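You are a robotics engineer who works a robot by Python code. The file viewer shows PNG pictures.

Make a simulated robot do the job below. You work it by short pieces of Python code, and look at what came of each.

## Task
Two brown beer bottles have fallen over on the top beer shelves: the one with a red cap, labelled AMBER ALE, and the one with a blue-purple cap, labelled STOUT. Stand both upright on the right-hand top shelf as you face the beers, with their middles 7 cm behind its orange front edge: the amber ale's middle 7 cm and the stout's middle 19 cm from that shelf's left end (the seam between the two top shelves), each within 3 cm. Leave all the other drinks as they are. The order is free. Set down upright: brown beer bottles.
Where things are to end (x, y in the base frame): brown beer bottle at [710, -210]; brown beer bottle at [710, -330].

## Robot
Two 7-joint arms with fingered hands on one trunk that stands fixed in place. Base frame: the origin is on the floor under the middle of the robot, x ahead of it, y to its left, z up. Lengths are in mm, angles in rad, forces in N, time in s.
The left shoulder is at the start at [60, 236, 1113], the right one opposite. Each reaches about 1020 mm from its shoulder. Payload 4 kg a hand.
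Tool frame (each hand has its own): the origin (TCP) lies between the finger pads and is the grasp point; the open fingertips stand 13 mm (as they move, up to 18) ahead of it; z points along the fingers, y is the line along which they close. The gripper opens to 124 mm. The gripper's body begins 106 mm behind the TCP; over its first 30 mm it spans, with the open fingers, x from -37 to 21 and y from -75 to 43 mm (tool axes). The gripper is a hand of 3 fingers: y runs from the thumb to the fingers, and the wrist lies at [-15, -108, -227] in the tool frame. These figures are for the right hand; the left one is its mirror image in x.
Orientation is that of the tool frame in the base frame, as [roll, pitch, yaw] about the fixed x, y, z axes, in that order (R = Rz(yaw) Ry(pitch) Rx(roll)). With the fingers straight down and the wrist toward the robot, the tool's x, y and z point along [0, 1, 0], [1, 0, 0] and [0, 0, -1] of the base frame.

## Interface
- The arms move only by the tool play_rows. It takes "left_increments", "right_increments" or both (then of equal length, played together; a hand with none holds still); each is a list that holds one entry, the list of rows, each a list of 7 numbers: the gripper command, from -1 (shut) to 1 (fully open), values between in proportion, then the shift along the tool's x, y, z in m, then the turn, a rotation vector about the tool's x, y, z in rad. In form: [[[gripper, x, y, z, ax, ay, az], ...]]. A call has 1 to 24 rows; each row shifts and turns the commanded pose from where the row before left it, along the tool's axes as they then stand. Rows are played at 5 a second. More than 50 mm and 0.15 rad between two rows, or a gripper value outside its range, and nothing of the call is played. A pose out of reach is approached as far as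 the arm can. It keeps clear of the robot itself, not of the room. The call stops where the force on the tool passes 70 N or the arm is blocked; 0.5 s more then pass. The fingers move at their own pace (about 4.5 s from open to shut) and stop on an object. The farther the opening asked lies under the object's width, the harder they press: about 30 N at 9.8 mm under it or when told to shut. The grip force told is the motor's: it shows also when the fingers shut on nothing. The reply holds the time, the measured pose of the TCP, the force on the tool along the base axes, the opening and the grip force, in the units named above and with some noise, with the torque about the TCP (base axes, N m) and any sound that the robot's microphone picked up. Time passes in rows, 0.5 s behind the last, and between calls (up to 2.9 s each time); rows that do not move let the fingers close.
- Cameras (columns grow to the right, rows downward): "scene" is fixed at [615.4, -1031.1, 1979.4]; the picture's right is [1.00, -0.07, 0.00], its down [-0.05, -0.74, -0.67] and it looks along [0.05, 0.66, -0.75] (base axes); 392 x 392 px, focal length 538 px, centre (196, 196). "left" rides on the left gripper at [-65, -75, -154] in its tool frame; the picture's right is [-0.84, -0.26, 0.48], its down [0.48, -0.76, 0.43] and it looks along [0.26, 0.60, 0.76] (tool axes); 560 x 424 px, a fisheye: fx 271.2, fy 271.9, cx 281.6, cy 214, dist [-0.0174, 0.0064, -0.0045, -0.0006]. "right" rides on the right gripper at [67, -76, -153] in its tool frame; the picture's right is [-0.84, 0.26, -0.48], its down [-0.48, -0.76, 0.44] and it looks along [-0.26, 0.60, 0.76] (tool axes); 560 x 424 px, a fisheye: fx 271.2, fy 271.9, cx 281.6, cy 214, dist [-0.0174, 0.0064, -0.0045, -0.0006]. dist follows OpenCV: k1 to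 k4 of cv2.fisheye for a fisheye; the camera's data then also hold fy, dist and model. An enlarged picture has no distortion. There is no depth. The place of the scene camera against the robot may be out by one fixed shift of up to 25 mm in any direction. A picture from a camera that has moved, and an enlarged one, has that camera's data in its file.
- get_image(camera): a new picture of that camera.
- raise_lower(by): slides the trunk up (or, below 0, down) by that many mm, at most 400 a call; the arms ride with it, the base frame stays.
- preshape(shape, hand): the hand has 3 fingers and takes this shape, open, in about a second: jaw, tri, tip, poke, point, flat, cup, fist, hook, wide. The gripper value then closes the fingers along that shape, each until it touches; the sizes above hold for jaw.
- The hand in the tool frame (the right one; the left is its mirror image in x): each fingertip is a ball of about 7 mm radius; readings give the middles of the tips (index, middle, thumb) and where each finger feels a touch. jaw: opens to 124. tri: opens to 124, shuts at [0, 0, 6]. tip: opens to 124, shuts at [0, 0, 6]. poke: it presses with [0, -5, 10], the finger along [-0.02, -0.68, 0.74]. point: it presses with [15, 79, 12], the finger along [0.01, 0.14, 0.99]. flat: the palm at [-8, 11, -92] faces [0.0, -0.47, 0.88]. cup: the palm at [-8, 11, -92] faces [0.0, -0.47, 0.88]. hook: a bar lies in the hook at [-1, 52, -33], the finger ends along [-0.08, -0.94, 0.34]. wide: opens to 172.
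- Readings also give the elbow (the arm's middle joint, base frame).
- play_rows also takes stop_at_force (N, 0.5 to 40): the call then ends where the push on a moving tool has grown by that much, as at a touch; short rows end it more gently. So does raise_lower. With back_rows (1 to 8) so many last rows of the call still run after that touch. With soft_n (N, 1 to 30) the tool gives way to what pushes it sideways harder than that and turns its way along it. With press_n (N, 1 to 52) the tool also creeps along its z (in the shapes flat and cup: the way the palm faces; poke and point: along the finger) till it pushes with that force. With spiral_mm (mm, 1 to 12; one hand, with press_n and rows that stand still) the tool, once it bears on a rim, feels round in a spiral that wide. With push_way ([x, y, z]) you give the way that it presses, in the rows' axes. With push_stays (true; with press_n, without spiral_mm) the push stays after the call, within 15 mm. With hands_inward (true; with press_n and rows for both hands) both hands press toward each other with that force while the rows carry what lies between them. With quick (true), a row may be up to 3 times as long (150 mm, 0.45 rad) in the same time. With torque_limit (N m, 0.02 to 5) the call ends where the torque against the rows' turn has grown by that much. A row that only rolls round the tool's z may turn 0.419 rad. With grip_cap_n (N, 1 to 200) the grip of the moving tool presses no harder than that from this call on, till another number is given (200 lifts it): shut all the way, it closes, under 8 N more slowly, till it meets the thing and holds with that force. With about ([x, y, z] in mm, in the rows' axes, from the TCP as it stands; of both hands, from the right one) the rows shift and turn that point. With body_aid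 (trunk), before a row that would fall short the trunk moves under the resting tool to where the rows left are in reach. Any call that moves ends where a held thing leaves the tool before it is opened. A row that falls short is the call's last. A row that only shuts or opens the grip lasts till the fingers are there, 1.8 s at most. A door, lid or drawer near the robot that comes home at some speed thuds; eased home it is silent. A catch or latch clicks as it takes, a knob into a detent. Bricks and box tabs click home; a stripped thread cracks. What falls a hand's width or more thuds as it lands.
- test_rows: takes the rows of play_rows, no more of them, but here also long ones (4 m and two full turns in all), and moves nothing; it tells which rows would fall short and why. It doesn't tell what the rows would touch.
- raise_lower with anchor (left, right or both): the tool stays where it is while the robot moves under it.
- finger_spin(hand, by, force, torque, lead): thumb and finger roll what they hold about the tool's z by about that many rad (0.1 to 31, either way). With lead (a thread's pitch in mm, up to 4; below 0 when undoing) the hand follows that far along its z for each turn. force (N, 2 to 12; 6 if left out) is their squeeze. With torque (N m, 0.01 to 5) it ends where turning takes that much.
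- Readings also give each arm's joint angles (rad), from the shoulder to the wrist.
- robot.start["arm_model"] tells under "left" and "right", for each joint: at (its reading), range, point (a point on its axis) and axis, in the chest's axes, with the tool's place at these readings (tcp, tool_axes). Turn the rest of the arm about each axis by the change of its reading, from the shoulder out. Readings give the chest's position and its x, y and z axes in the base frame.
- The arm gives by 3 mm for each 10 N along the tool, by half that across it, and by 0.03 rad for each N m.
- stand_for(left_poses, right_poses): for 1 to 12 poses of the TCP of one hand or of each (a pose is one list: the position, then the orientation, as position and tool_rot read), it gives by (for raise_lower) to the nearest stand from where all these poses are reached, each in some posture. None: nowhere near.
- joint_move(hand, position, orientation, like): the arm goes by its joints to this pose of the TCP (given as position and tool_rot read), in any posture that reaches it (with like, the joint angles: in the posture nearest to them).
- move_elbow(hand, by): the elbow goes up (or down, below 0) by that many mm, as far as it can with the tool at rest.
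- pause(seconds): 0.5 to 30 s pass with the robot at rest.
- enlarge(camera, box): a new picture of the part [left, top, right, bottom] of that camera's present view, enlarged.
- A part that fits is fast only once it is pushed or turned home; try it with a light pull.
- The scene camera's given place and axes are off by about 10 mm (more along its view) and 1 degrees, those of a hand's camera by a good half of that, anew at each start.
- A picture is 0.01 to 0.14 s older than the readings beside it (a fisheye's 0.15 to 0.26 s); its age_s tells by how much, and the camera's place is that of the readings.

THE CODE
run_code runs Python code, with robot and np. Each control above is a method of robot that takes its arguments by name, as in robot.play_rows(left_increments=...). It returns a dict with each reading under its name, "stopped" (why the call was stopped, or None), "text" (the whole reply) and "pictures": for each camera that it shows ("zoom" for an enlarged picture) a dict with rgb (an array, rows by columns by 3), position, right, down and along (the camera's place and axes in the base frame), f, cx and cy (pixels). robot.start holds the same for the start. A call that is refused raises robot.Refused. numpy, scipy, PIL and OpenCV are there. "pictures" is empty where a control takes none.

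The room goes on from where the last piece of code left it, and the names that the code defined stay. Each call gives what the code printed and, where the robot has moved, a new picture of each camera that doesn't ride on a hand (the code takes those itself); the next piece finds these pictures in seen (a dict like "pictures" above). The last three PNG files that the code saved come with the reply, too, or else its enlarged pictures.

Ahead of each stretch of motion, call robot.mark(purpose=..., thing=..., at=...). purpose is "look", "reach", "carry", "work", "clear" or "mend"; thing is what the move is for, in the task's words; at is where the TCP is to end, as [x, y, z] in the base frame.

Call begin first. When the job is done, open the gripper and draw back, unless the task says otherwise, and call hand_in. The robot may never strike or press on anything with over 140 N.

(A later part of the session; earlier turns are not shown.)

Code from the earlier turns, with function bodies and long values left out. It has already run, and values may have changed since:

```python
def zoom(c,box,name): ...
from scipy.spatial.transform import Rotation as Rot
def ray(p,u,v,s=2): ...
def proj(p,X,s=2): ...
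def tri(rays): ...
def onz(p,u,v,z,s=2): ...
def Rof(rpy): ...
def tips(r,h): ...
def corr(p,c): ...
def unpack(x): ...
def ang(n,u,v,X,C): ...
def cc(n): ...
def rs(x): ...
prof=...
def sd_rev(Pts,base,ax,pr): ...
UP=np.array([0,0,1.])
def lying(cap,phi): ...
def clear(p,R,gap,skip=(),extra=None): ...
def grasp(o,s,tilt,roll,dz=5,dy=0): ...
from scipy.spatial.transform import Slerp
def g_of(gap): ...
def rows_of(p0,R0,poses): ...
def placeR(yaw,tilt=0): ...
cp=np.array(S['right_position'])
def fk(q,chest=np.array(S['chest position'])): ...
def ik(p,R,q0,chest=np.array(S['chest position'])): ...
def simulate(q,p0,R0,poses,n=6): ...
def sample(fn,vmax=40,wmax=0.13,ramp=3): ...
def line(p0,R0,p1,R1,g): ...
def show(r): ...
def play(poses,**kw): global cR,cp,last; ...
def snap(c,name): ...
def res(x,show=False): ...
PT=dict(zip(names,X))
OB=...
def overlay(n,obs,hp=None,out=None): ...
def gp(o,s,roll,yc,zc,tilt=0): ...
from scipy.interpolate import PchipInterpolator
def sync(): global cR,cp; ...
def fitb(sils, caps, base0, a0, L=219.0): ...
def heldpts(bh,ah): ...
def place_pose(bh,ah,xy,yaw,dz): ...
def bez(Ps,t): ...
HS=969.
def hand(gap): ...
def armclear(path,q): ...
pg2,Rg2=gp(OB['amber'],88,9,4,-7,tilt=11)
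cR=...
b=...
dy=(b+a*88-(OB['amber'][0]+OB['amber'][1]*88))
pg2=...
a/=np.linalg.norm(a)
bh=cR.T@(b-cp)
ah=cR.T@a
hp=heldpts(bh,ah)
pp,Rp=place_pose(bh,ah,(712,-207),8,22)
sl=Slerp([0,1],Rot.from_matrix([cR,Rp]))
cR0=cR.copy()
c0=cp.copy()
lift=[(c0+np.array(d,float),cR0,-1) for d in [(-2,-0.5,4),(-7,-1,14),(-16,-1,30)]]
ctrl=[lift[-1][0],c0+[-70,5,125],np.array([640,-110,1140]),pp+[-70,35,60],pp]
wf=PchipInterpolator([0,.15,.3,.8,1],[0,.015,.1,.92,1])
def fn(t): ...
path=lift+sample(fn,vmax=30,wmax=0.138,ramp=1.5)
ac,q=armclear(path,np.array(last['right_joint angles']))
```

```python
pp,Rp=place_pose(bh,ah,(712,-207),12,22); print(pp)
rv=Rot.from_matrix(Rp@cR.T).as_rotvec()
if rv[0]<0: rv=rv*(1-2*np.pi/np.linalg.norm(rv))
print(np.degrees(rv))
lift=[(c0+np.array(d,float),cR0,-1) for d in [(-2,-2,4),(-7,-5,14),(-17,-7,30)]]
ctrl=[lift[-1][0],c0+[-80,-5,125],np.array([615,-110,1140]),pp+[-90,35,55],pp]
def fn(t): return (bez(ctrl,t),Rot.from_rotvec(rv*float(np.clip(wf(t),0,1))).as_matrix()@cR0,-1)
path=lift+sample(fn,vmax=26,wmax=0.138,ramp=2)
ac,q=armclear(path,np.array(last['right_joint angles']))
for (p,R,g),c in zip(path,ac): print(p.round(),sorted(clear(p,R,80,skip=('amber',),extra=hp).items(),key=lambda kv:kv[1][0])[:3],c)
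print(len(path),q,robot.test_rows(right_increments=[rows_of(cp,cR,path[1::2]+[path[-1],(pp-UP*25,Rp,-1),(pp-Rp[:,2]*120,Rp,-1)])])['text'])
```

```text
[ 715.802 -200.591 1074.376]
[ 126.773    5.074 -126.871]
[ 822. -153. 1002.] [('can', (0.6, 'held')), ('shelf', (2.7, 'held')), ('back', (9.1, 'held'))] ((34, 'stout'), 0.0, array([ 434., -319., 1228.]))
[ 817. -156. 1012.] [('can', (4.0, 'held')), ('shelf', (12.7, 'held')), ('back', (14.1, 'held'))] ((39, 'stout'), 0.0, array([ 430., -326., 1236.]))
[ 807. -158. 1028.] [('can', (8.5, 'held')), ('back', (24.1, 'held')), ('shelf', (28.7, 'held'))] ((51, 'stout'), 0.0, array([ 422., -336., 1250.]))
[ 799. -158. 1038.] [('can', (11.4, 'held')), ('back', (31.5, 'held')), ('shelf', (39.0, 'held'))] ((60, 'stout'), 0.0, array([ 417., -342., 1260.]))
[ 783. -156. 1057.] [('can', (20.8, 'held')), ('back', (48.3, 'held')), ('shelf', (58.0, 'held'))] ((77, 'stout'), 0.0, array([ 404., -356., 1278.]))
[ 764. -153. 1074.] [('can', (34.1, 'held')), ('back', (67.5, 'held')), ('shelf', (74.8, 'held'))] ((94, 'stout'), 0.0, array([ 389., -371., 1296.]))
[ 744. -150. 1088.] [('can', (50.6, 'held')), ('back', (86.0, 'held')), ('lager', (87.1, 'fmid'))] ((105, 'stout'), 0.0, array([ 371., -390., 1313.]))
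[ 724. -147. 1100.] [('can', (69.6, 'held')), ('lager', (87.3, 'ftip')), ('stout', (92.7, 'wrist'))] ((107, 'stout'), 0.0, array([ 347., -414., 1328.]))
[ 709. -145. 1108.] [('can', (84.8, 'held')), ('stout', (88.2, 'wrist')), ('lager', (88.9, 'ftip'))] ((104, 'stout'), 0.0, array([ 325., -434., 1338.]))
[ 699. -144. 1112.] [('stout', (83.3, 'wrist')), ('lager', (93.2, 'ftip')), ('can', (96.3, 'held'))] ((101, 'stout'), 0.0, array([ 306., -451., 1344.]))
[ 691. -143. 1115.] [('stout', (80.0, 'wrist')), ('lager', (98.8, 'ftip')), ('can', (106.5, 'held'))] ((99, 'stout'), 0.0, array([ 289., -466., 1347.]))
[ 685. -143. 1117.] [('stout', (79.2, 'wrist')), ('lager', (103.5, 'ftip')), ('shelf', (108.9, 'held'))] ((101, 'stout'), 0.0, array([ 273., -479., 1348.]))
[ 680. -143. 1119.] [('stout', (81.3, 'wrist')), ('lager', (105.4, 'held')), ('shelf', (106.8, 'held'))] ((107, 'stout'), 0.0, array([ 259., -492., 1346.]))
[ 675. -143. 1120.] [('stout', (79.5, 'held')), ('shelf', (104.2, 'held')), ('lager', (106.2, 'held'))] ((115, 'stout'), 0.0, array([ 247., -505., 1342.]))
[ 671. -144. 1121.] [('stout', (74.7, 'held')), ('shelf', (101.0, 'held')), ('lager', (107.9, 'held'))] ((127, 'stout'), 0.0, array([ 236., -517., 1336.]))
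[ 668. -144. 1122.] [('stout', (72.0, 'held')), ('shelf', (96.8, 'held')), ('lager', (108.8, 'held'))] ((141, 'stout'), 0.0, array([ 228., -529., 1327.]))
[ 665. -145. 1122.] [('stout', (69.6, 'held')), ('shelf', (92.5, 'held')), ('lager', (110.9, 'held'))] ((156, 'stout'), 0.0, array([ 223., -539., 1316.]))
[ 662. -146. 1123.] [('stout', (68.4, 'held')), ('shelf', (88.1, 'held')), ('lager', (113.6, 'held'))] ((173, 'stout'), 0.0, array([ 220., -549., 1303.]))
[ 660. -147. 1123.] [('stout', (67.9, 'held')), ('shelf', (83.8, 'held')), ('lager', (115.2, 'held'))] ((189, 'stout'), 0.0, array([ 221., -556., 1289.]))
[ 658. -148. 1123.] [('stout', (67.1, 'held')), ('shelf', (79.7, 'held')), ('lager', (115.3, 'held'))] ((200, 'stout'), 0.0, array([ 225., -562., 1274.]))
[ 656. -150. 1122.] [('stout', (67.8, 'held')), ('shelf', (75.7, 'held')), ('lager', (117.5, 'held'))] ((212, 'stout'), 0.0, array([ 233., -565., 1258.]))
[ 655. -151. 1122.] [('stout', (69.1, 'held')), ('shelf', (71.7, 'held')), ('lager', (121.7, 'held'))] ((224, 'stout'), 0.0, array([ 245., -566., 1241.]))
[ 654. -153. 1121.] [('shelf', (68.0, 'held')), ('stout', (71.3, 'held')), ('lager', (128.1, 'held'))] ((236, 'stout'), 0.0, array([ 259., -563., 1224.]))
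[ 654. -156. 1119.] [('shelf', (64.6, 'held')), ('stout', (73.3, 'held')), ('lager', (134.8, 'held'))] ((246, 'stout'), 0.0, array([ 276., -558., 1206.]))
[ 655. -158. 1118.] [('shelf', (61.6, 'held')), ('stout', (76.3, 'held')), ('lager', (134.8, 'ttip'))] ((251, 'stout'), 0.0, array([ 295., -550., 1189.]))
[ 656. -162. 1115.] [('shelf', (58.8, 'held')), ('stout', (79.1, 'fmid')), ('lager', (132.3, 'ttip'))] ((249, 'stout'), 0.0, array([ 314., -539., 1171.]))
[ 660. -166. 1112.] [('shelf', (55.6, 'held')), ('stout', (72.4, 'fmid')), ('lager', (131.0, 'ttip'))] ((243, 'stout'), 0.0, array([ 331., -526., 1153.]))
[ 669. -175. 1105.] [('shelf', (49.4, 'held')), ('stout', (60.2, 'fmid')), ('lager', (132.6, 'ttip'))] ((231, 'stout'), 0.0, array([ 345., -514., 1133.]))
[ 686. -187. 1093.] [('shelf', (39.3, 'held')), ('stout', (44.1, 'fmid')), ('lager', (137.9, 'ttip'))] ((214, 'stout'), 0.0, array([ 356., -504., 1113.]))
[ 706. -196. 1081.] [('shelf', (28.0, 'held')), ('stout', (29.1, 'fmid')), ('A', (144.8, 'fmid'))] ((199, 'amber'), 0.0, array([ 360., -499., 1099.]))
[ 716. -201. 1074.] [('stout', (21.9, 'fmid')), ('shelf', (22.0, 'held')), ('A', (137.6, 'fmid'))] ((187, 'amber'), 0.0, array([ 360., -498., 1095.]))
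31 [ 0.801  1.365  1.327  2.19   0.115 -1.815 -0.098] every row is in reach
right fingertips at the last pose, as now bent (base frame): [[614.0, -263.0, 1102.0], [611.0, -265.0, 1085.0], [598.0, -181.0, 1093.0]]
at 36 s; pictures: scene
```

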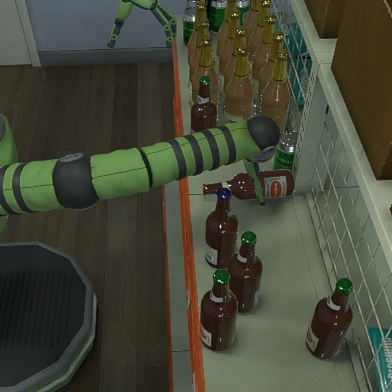

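```python
robot.mark(purpose='carry',thing='amber ale bottle',at=[float(pp[0]),float(pp[1]),float(pp[2]-22)])
play(path[:7])
if not last['stopped'] and last['right_contact_force'][2]<-4 and last['right_finger_gap']>70:
    play(path[7:])
zoom('left',[400,50,545,195],'zl9'); zoom('right',[100,110,390,400],'zr9'); zoom('scene',[165,115,295,245],'zs9')
```

```text
stopped None
clock: 38.2
right_position: [742.0, -150.3, 1087.1]
right_tool_rot: [-3.065, 0.185, 3.104]
right_contact_force: [0.2, 0.0, -6.8]
right_moment: [-0.05, 0.03, 0.0]
right_finger_gap: 79.4
right_gripper_force: 30.2
right_shape: jaw
right_fingertips: [[8.9, 39.5, 5.7], [-9.6, 40.7, 6.4], [0.4, -42.4, 9.0]]
right_touch: [[8.1, 37.5, 5.3], [-8.5, 37.5, 4.8], [2.6, -23.7, -21.4]]
right_joint angles: [0.354, 0.862, 0.897, 1.194, -0.527, 1.11, -1.18]
right_elbow: [367.6, -395.3, 1311.4]
right joints allow a turn about the tool's z of: [4.014, -1.047]
trunk travel left (down, up): [-476.0, 114.0]
chest position: [3.4, 0.1, 1113.4]
err [-1.796 -0.618 -1.349] [0.005 0.002 0.004]
stopped None
clock: 43.7
right_position: [713.1, -202.3, 1072.7]
right_tool_rot: [-3.078, -1.378, 0.151]
right_contact_force: [-0.4, 0.1, -6.9]
right_moment: [0.02, -0.04, 0.01]
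right_finger_gap: 77.1
right_gripper_force: 29.8
right_shape: jaw
right_fingertips: [[7.1, 38.6, 6.1], [-9.7, 39.2, 5.2], [-1.7, -44.0, 7.4]]
right_touch: [[6.9, 34.3, 4.8], [-9.9, 35.7, 5.1], [0.5, -25.5, -22.1]]
right_joint angles: [0.808, 1.377, 1.333, 2.201, 0.103, -1.82, -0.106]
right_elbow: [356.6, -499.4, 1091.5]
right joints allow a turn about the tool's z of: [4.014, -6.283]
trunk travel left (down, up): [-476.0, 114.0]
chest position: [2.3, 0.8, 1116.4]
err [-2.702 -1.709 -1.676] [0.004 0.002 0.005]
zl9 (560, 560, 3) {'position': array([ 479.9,   42. , 1405. ]), 'right': array([-0.26 , -0.837, -0.481]), 'down': array([-0.76 ,  0.484, -0.433]), 'along': array([ 0.595,  0.254, -0.762]), 'f': 270.6, 'cx': -20.5, 'cy': 580.1, 'age_s': 0.179}
zr9 (560, 560, 3) {'position': array([ 563. , -156.5, 1167.3]), 'right': array([-0.566, -0.376, -0.734]), 'down': array([ 0.165,  0.82 , -0.547]), 'along': array([ 0.808, -0.431, -0.402]), 'f': 362.6, 'cx': 371.5, 'cy': 178.8, 'age_s': 0.187}
zs9 (392, 392, 3) {'position': array([  615.4, -1031.1,  1979.4]), 'right': array([ 0.998, -0.071,  0.   ]), 'down': array([-0.053, -0.744, -0.666]), 'along': array([ 0.047,  0.664, -0.746]), 'f': 1623.8, 'cx': 93.5, 'cy': 244.2, 'age_s': 0.02}
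at 44 s; pictures: scene, zl9.png, zr9.png, zs9.png
```

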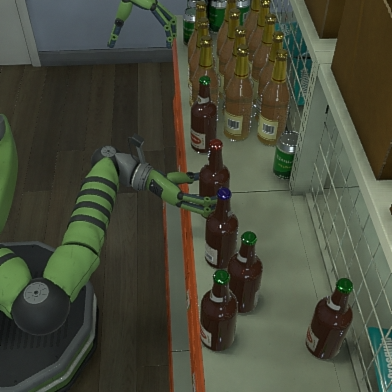

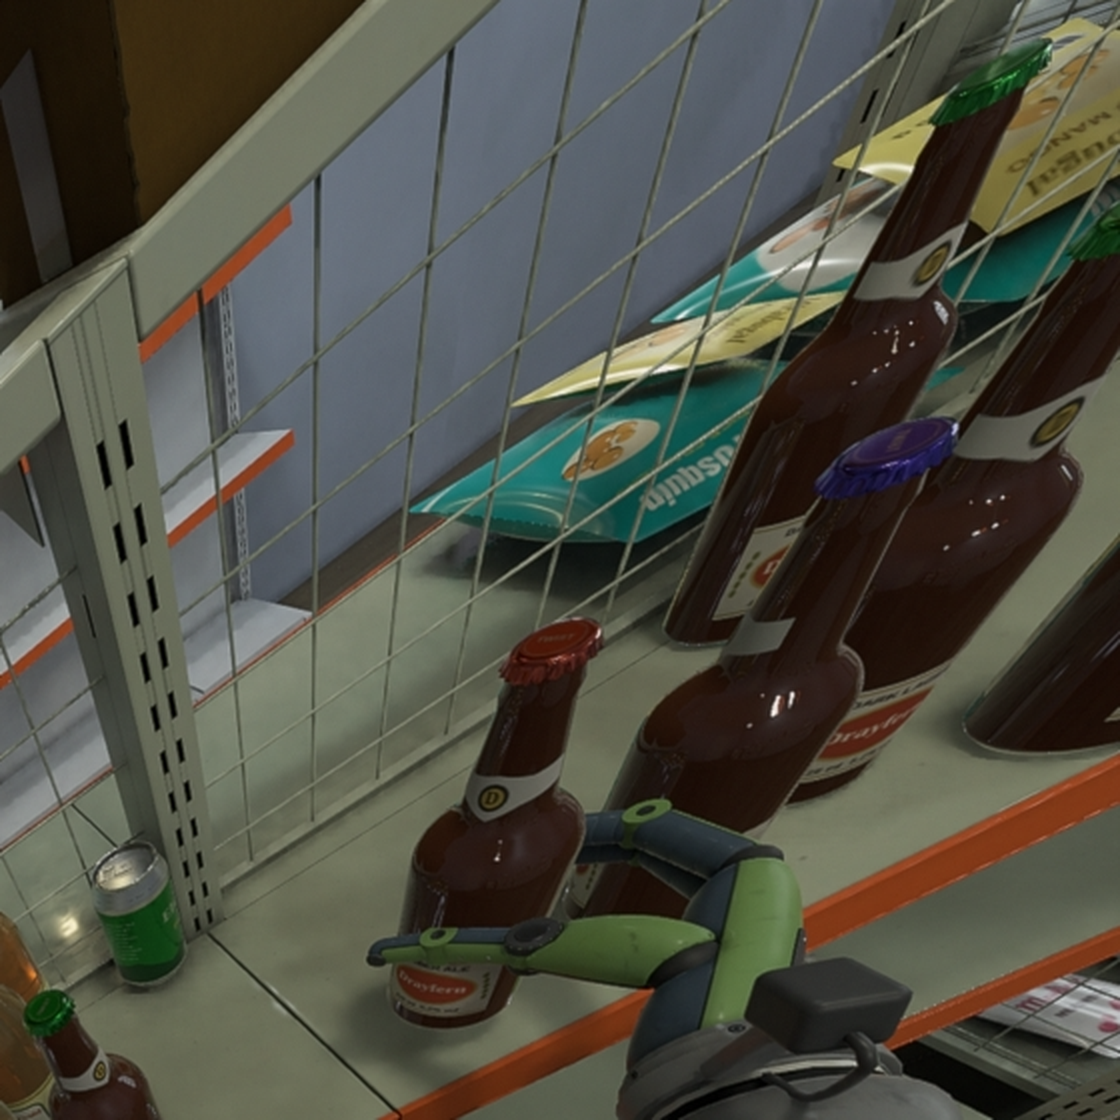

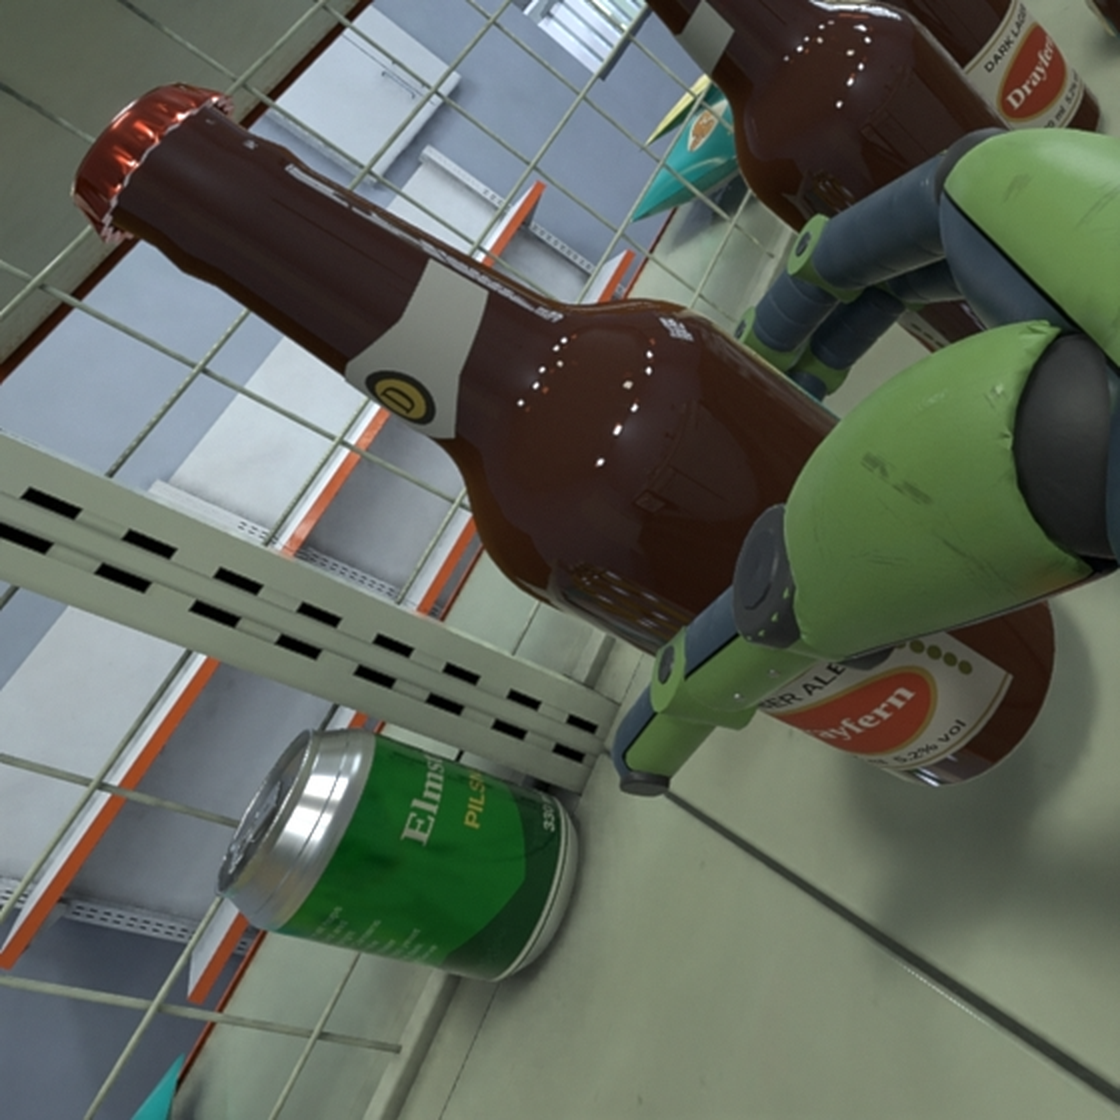

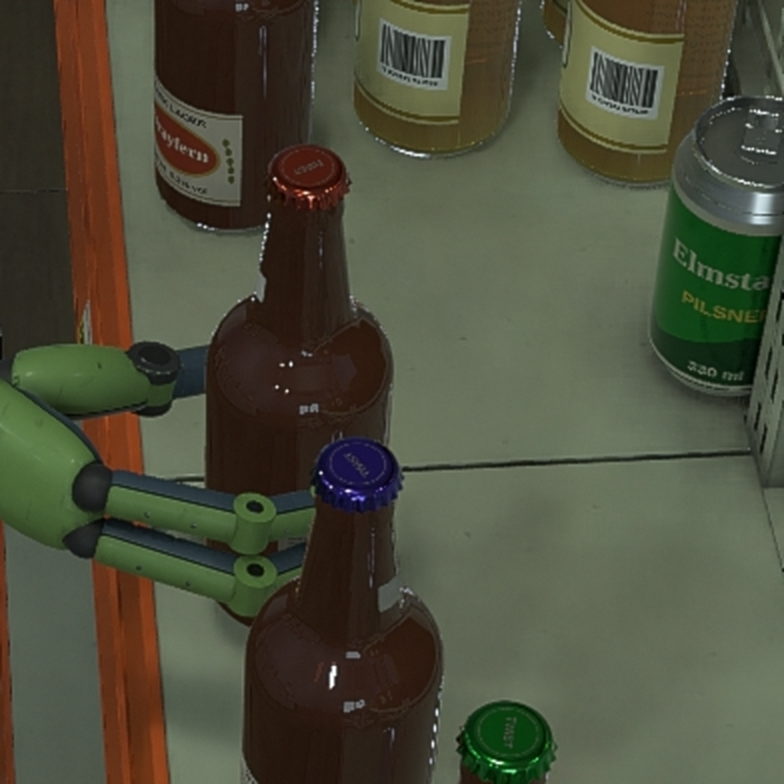

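```python
sync()
b,a=fitb([('zr9',760,358),('zr9',830,412),('zr9',570,613),('zr9',830,746),('zr9',900,778),('zr9',350,192),('zr9',490,268),('zr9',250,310),('zr9',380,404),
('zl9',406,900),('zl9',391,995),('zl9',568,875),('zl9',517,992),('zl9',487,742),('zl9',569,735),('zs9',205,390),('zs9',205,470),('zs9',393,390),('zs9',389,440)],
[('zl9',556,638),('zs9',308,167)],cp+cR@bh,cR@ah)
print(b,a); print(bh,ah); bh=cR.T@(b-cp);ah=cR.T@a;print(bh,ah)
if a[2]>0.997:
    pa_,Rp=place_pose(bh,ah,(711,-208),12,7)
    ln=line(cp,cR,pa_,Rp,-1)
    path=[ln(t) for t in (.3,.65,1)]+[(pa_-UP*d,Rp,-1) for d in (2.5,5,7,9,11,13,15)]
    robot.mark(purpose='carry',thing='amber ale bottle',at=[float(v) for v in pa_-UP*7])
    play(path,stop_at_force=8)
    zoom('left',[400,50,545,195],'zl10'); zoom('scene',[165,115,295,245],'zs10')
```

```text
res [-0.5 -0.8 -0.   1.3  1.  -1.1 -0.2 -1.1  0.1 -1.3 -1.9  0.1  0.4 -2.4 -0.3 -0.4 -0.7  1.   0.9  0.5  1.  -0.7  1.5 -0.7 -0.6]
[ 707.976 -207.636  986.957] [0.001 0.001 1.   ]
[-82.772   6.113  10.889] [ 0.982 -0.008 -0.19 ]
[-85.279   5.174  10.361] [ 0.982 -0.013 -0.19 ]
stopped stopped in row 9 (right hand): the force on the tool changed by as much as was asked; the commanded pose now lies on the row's line, as far along as the tool got
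clock: 46.0
right_position: [717.1, -203.0, 1054.1]
right_tool_rot: [-3.079, -1.382, 0.142]
right_contact_force: [-0.9, 1.0, -2.7]
right_moment: [-0.06, -0.06, -0.02]
right_finger_gap: 77.5
right_gripper_force: 30.4
right_shape: jaw
right_fingertips: [[8.0, 38.9, 6.0], [-9.5, 40.1, 6.8], [0.4, -45.4, 6.9]]
right_touch: [[8.5, 35.1, 5.6], [-9.2, 36.8, 4.0], [2.5, -25.8, -22.0]]
right_joint angles: [0.808, 1.391, 1.292, 2.185, 0.07, -1.813, -0.082]
right_elbow: [360.2, -497.6, 1084.7]
right joints allow a turn about the tool's z of: [4.014, -6.283]
trunk travel left (down, up): [-478.0, 112.0]
chest position: [2.0, 1.0, 1116.3]
stopped in row 9 (right hand): the force on the tool changed by as much as was asked; the commanded pose now lies on the row's line, as far along as the tool got
err [0. 0. 0.] [0. 0. 0.]
zl10 (560, 560, 3) {'position': array([ 480.1,   42.1, 1404.9]), 'right': array([-0.26 , -0.837, -0.481]), 'down': array([-0.76 ,  0.484, -0.432]), 'along': array([ 0.595,  0.254, -0.762]), 'f': 270.6, 'cx': -20.5, 'cy': 580.1, 'age_s': 0.155}
zs10 (392, 392, 3) {'position': array([  615.4, -1031.1,  1979.4]), 'right': array([ 0.998, -0.071,  0.   ]), 'down': array([-0.053, -0.744, -0.666]), 'along': array([ 0.047,  0.664, -0.746]), 'f': 1623.8, 'cx': 93.5, 'cy': 244.2, 'age_s': 0.03}
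at 46 s; pictures: scene, zl10.png, zs10.png
```

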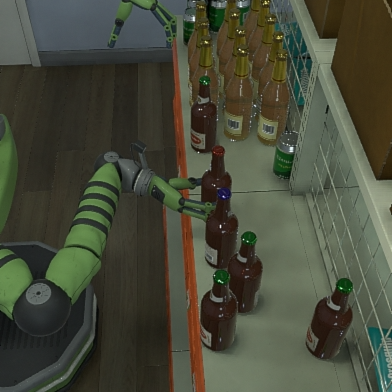

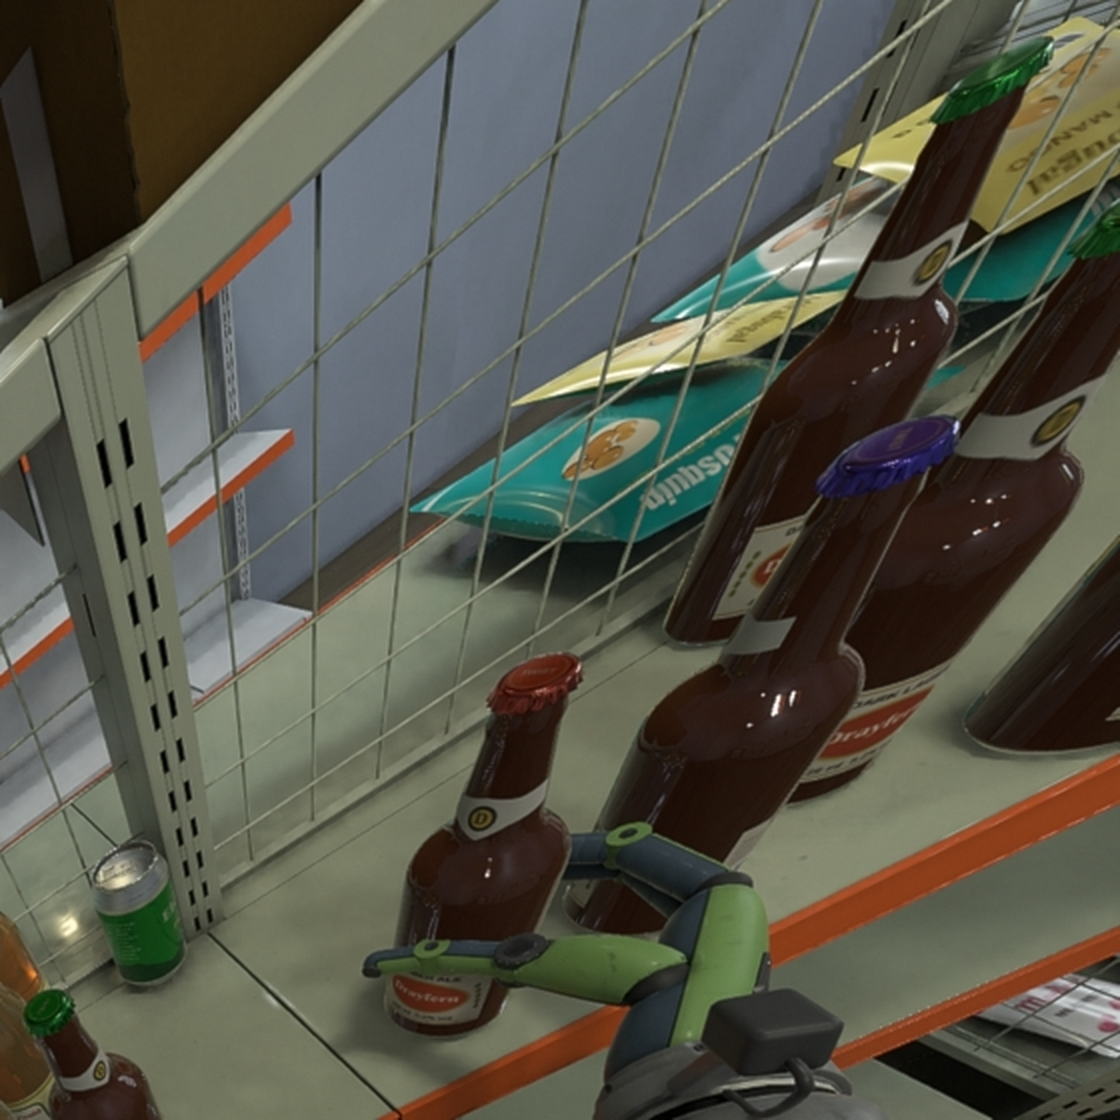

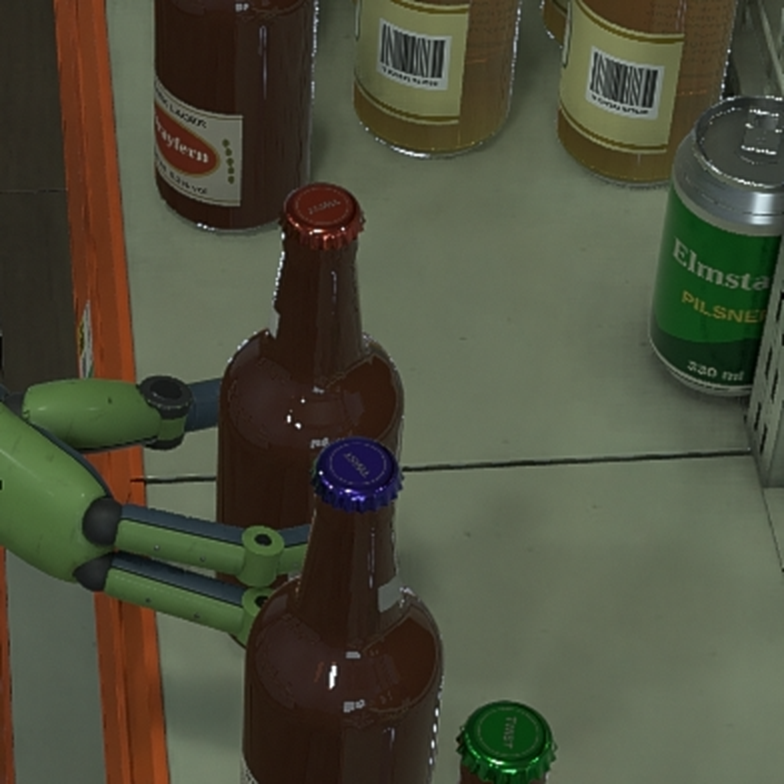

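```python
sync()
bb=cp+cR@bh; print(bb); OB['amber']=(np.array([bb[0],bb[1],HS]),UP,prof)
path=[(cp.copy(),cR.copy(),g_of(101))]+[(cp-cR[:,2]*d,cR.copy(),g_of(101)) for d in (8,24,48,76,102,122,132)]
for p,R,g in path: print(p.round(),sorted(clear(p,R,101).items(),key=lambda kv:kv[1][0])[:2])
t_=robot.test_rows(right_increments=[rows_of(cp,cR,path)]); print(t_['text'])
if 'every row' in t_['text'] and min(clear(p,R,101)['stout'][0] for p,R,g in path)>6:
    robot.mark(purpose='clear',thing='amber ale bottle',at=[float(v) for v in path[-1][0]])
    play(path)
    zoom('left',[400,50,545,195],'zl11'); zoom('scene',[140,0,420-60,280],'zs11'); snap('right','zr11_full')
```

```text
[ 712.265 -208.253  968.335]
[ 717. -203. 1054.] [('amber', (5.0, 'tmid')), ('stout', (15.6, 'fmid'))]
[ 709. -205. 1056.] [('amber', (7.6, 'ttip')), ('stout', (15.6, 'fmid'))]
[ 694. -208. 1059.] [('amber', (13.0, 'ftip')), ('stout', (16.0, 'ftip'))]
[ 671. -213. 1063.] [('amber', (22.2, 'ftip')), ('stout', (22.9, 'ftip'))]
[ 644. -218. 1068.] [('stout', (34.9, 'ftip')), ('amber', (40.5, 'ftip'))]
[ 619. -223. 1073.] [('stout', (50.0, 'ftip')), ('amber', (61.3, 'ftip'))]
[ 600. -227. 1077.] [('stout', (64.4, 'ftip')), ('amber', (78.5, 'ftip'))]
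[ 590. -229. 1079.] [('stout', (72.2, 'ftip')), ('amber', (87.4, 'ftip'))]
every row is in reach
right fingertips at the last pose, as now bent (base frame): [[606.0, -265.0, 1086.0], [603.0, -266.0, 1069.0], [589.0, -183.0, 1078.0]]
stopped None
clock: 49.8
right_position: [592.8, -227.9, 1079.0]
right_tool_rot: [-3.069, -1.382, 0.134]
right_contact_force: [-0.6, -0.3, 0.0]
right_moment: [0.03, 0.0, 0.03]
right_finger_gap: 98.4
right_gripper_force: 0.0
right_shape: jaw
right_fingertips: [[8.4, 57.7, 5.8], [-9.5, 57.1, 4.9], [0.9, -57.6, 4.3]]
right_joint angles: [0.897, 1.145, 1.276, 2.562, 0.265, -2.004, 0.15]
right_elbow: [315.7, -536.6, 1168.2]
right joints allow a turn about the tool's z of: [4.014, 0.0]
trunk travel left (down, up): [-478.0, 112.0]
chest position: [2.0, -0.2, 1113.9]
err [2.63  1.587 0.175] [0.002 0.    0.002]
zl11 (560, 560, 3) {'position': array([ 480. ,   41.8, 1405. ]), 'right': array([-0.26 , -0.837, -0.481]), 'down': array([-0.76 ,  0.485, -0.432]), 'along': array([ 0.595,  0.254, -0.762]), 'f': 270.6, 'cx': -20.5, 'cy': 580.1, 'age_s': 0.187}
zs11 (392, 392, 3) {'position': array([  615.4, -1031.1,  1979.4]), 'right': array([ 0.998, -0.071,  0.   ]), 'down': array([-0.053, -0.744, -0.666]), 'along': array([ 0.047,  0.664, -0.746]), 'f': 753.9, 'cx': 120.4, 'cy': 274.4, 'age_s': 0.028}
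at 50 s; pictures: scene, zl11.png, zs11.png, zr11_full.png
```

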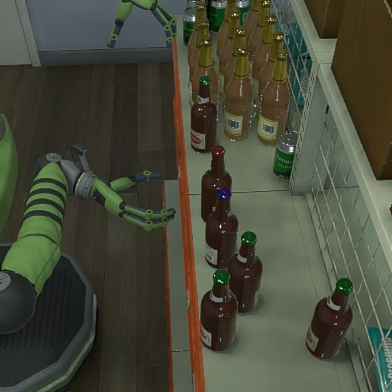

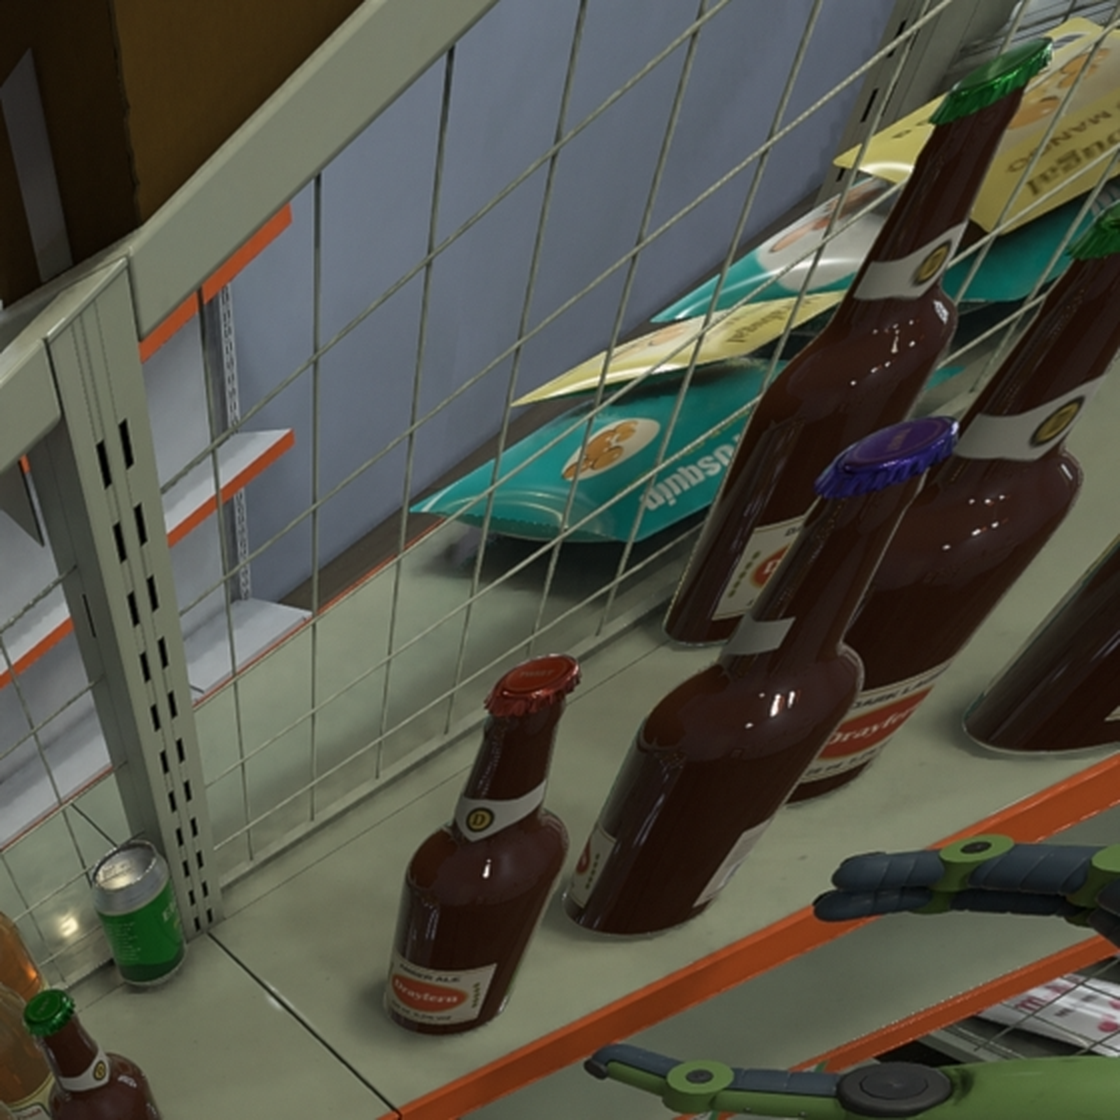

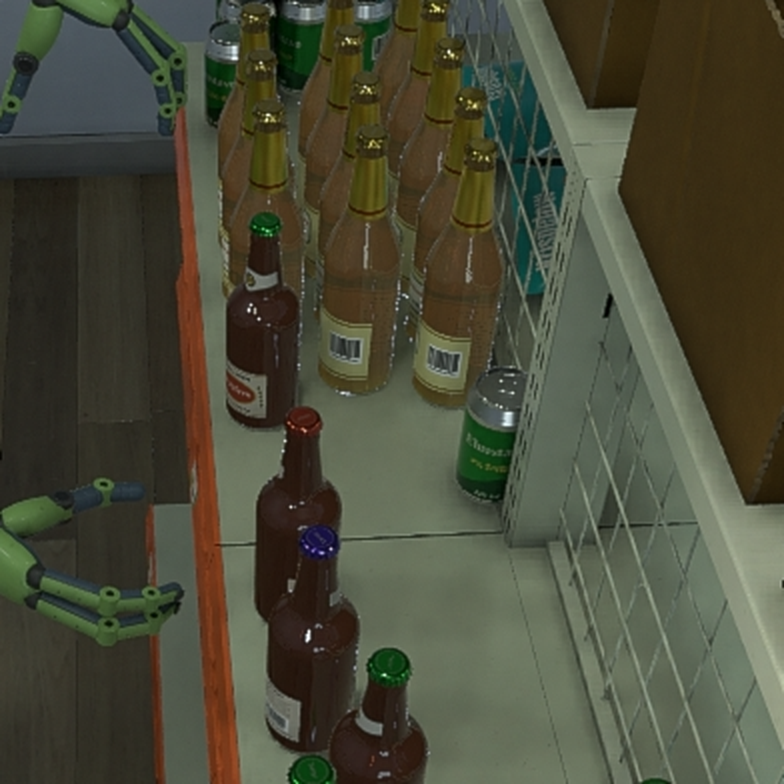

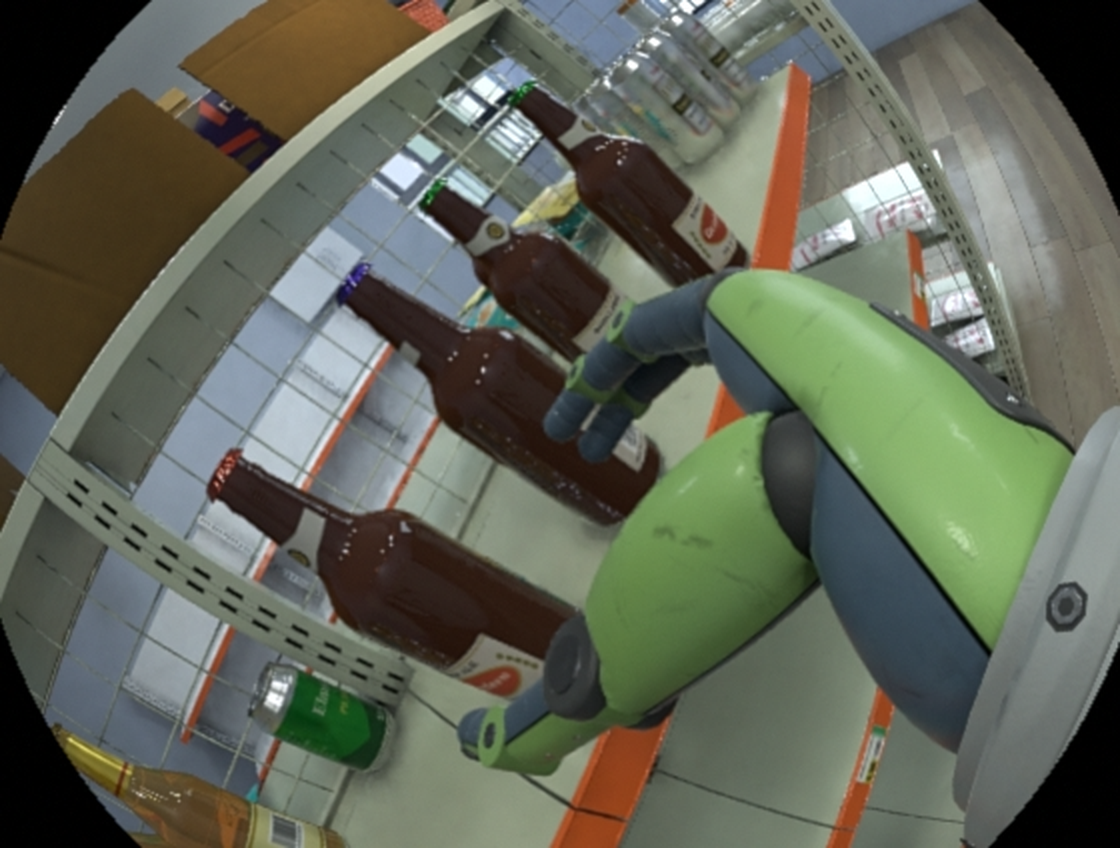

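```python
for k,o in {'amber':[('zl11',535,674),('zs11',303,417),('zr11_full',219,472)],'stout':[('zl11',898,441),('zs11',319,537),('zr11_full',350,281)],'lager':[('zl11',48,1008),('zs11',264,221)],'can':[('zl11',124,866),('zs11',501,387)]}.items():
    print(k,tri([ray(cc(n),u,v) for n,u,v in o]))
print('before: lager',PT['green'],'can',PT['can'],'seam',PT['seam'],PT['seamlow'])
```

```text
amber (array([ 713.61 , -208.476, 1188.834]), [1.2, 1.6, 1.8])
stout (array([ 712.318, -331.123, 1188.824]), [1.5, 2.2, 2.3])
lager (array([ 703.696,   39.069, 1188.782]), [1.0, 1.0])
can (array([ 902.119,  -77.248, 1091.561]), [0.4, 0.4])
before: lager [ 705.233   40.163 1188.648] can [ 904.074  -76.537 1091.433] seam [ 655.061 -134.421  969.09 ] [ 643.193 -134.074  936.439]
at 50 s; pictures: none, as the robot has not moved
```

Request:
hand_in()

```text
Handed in.
```

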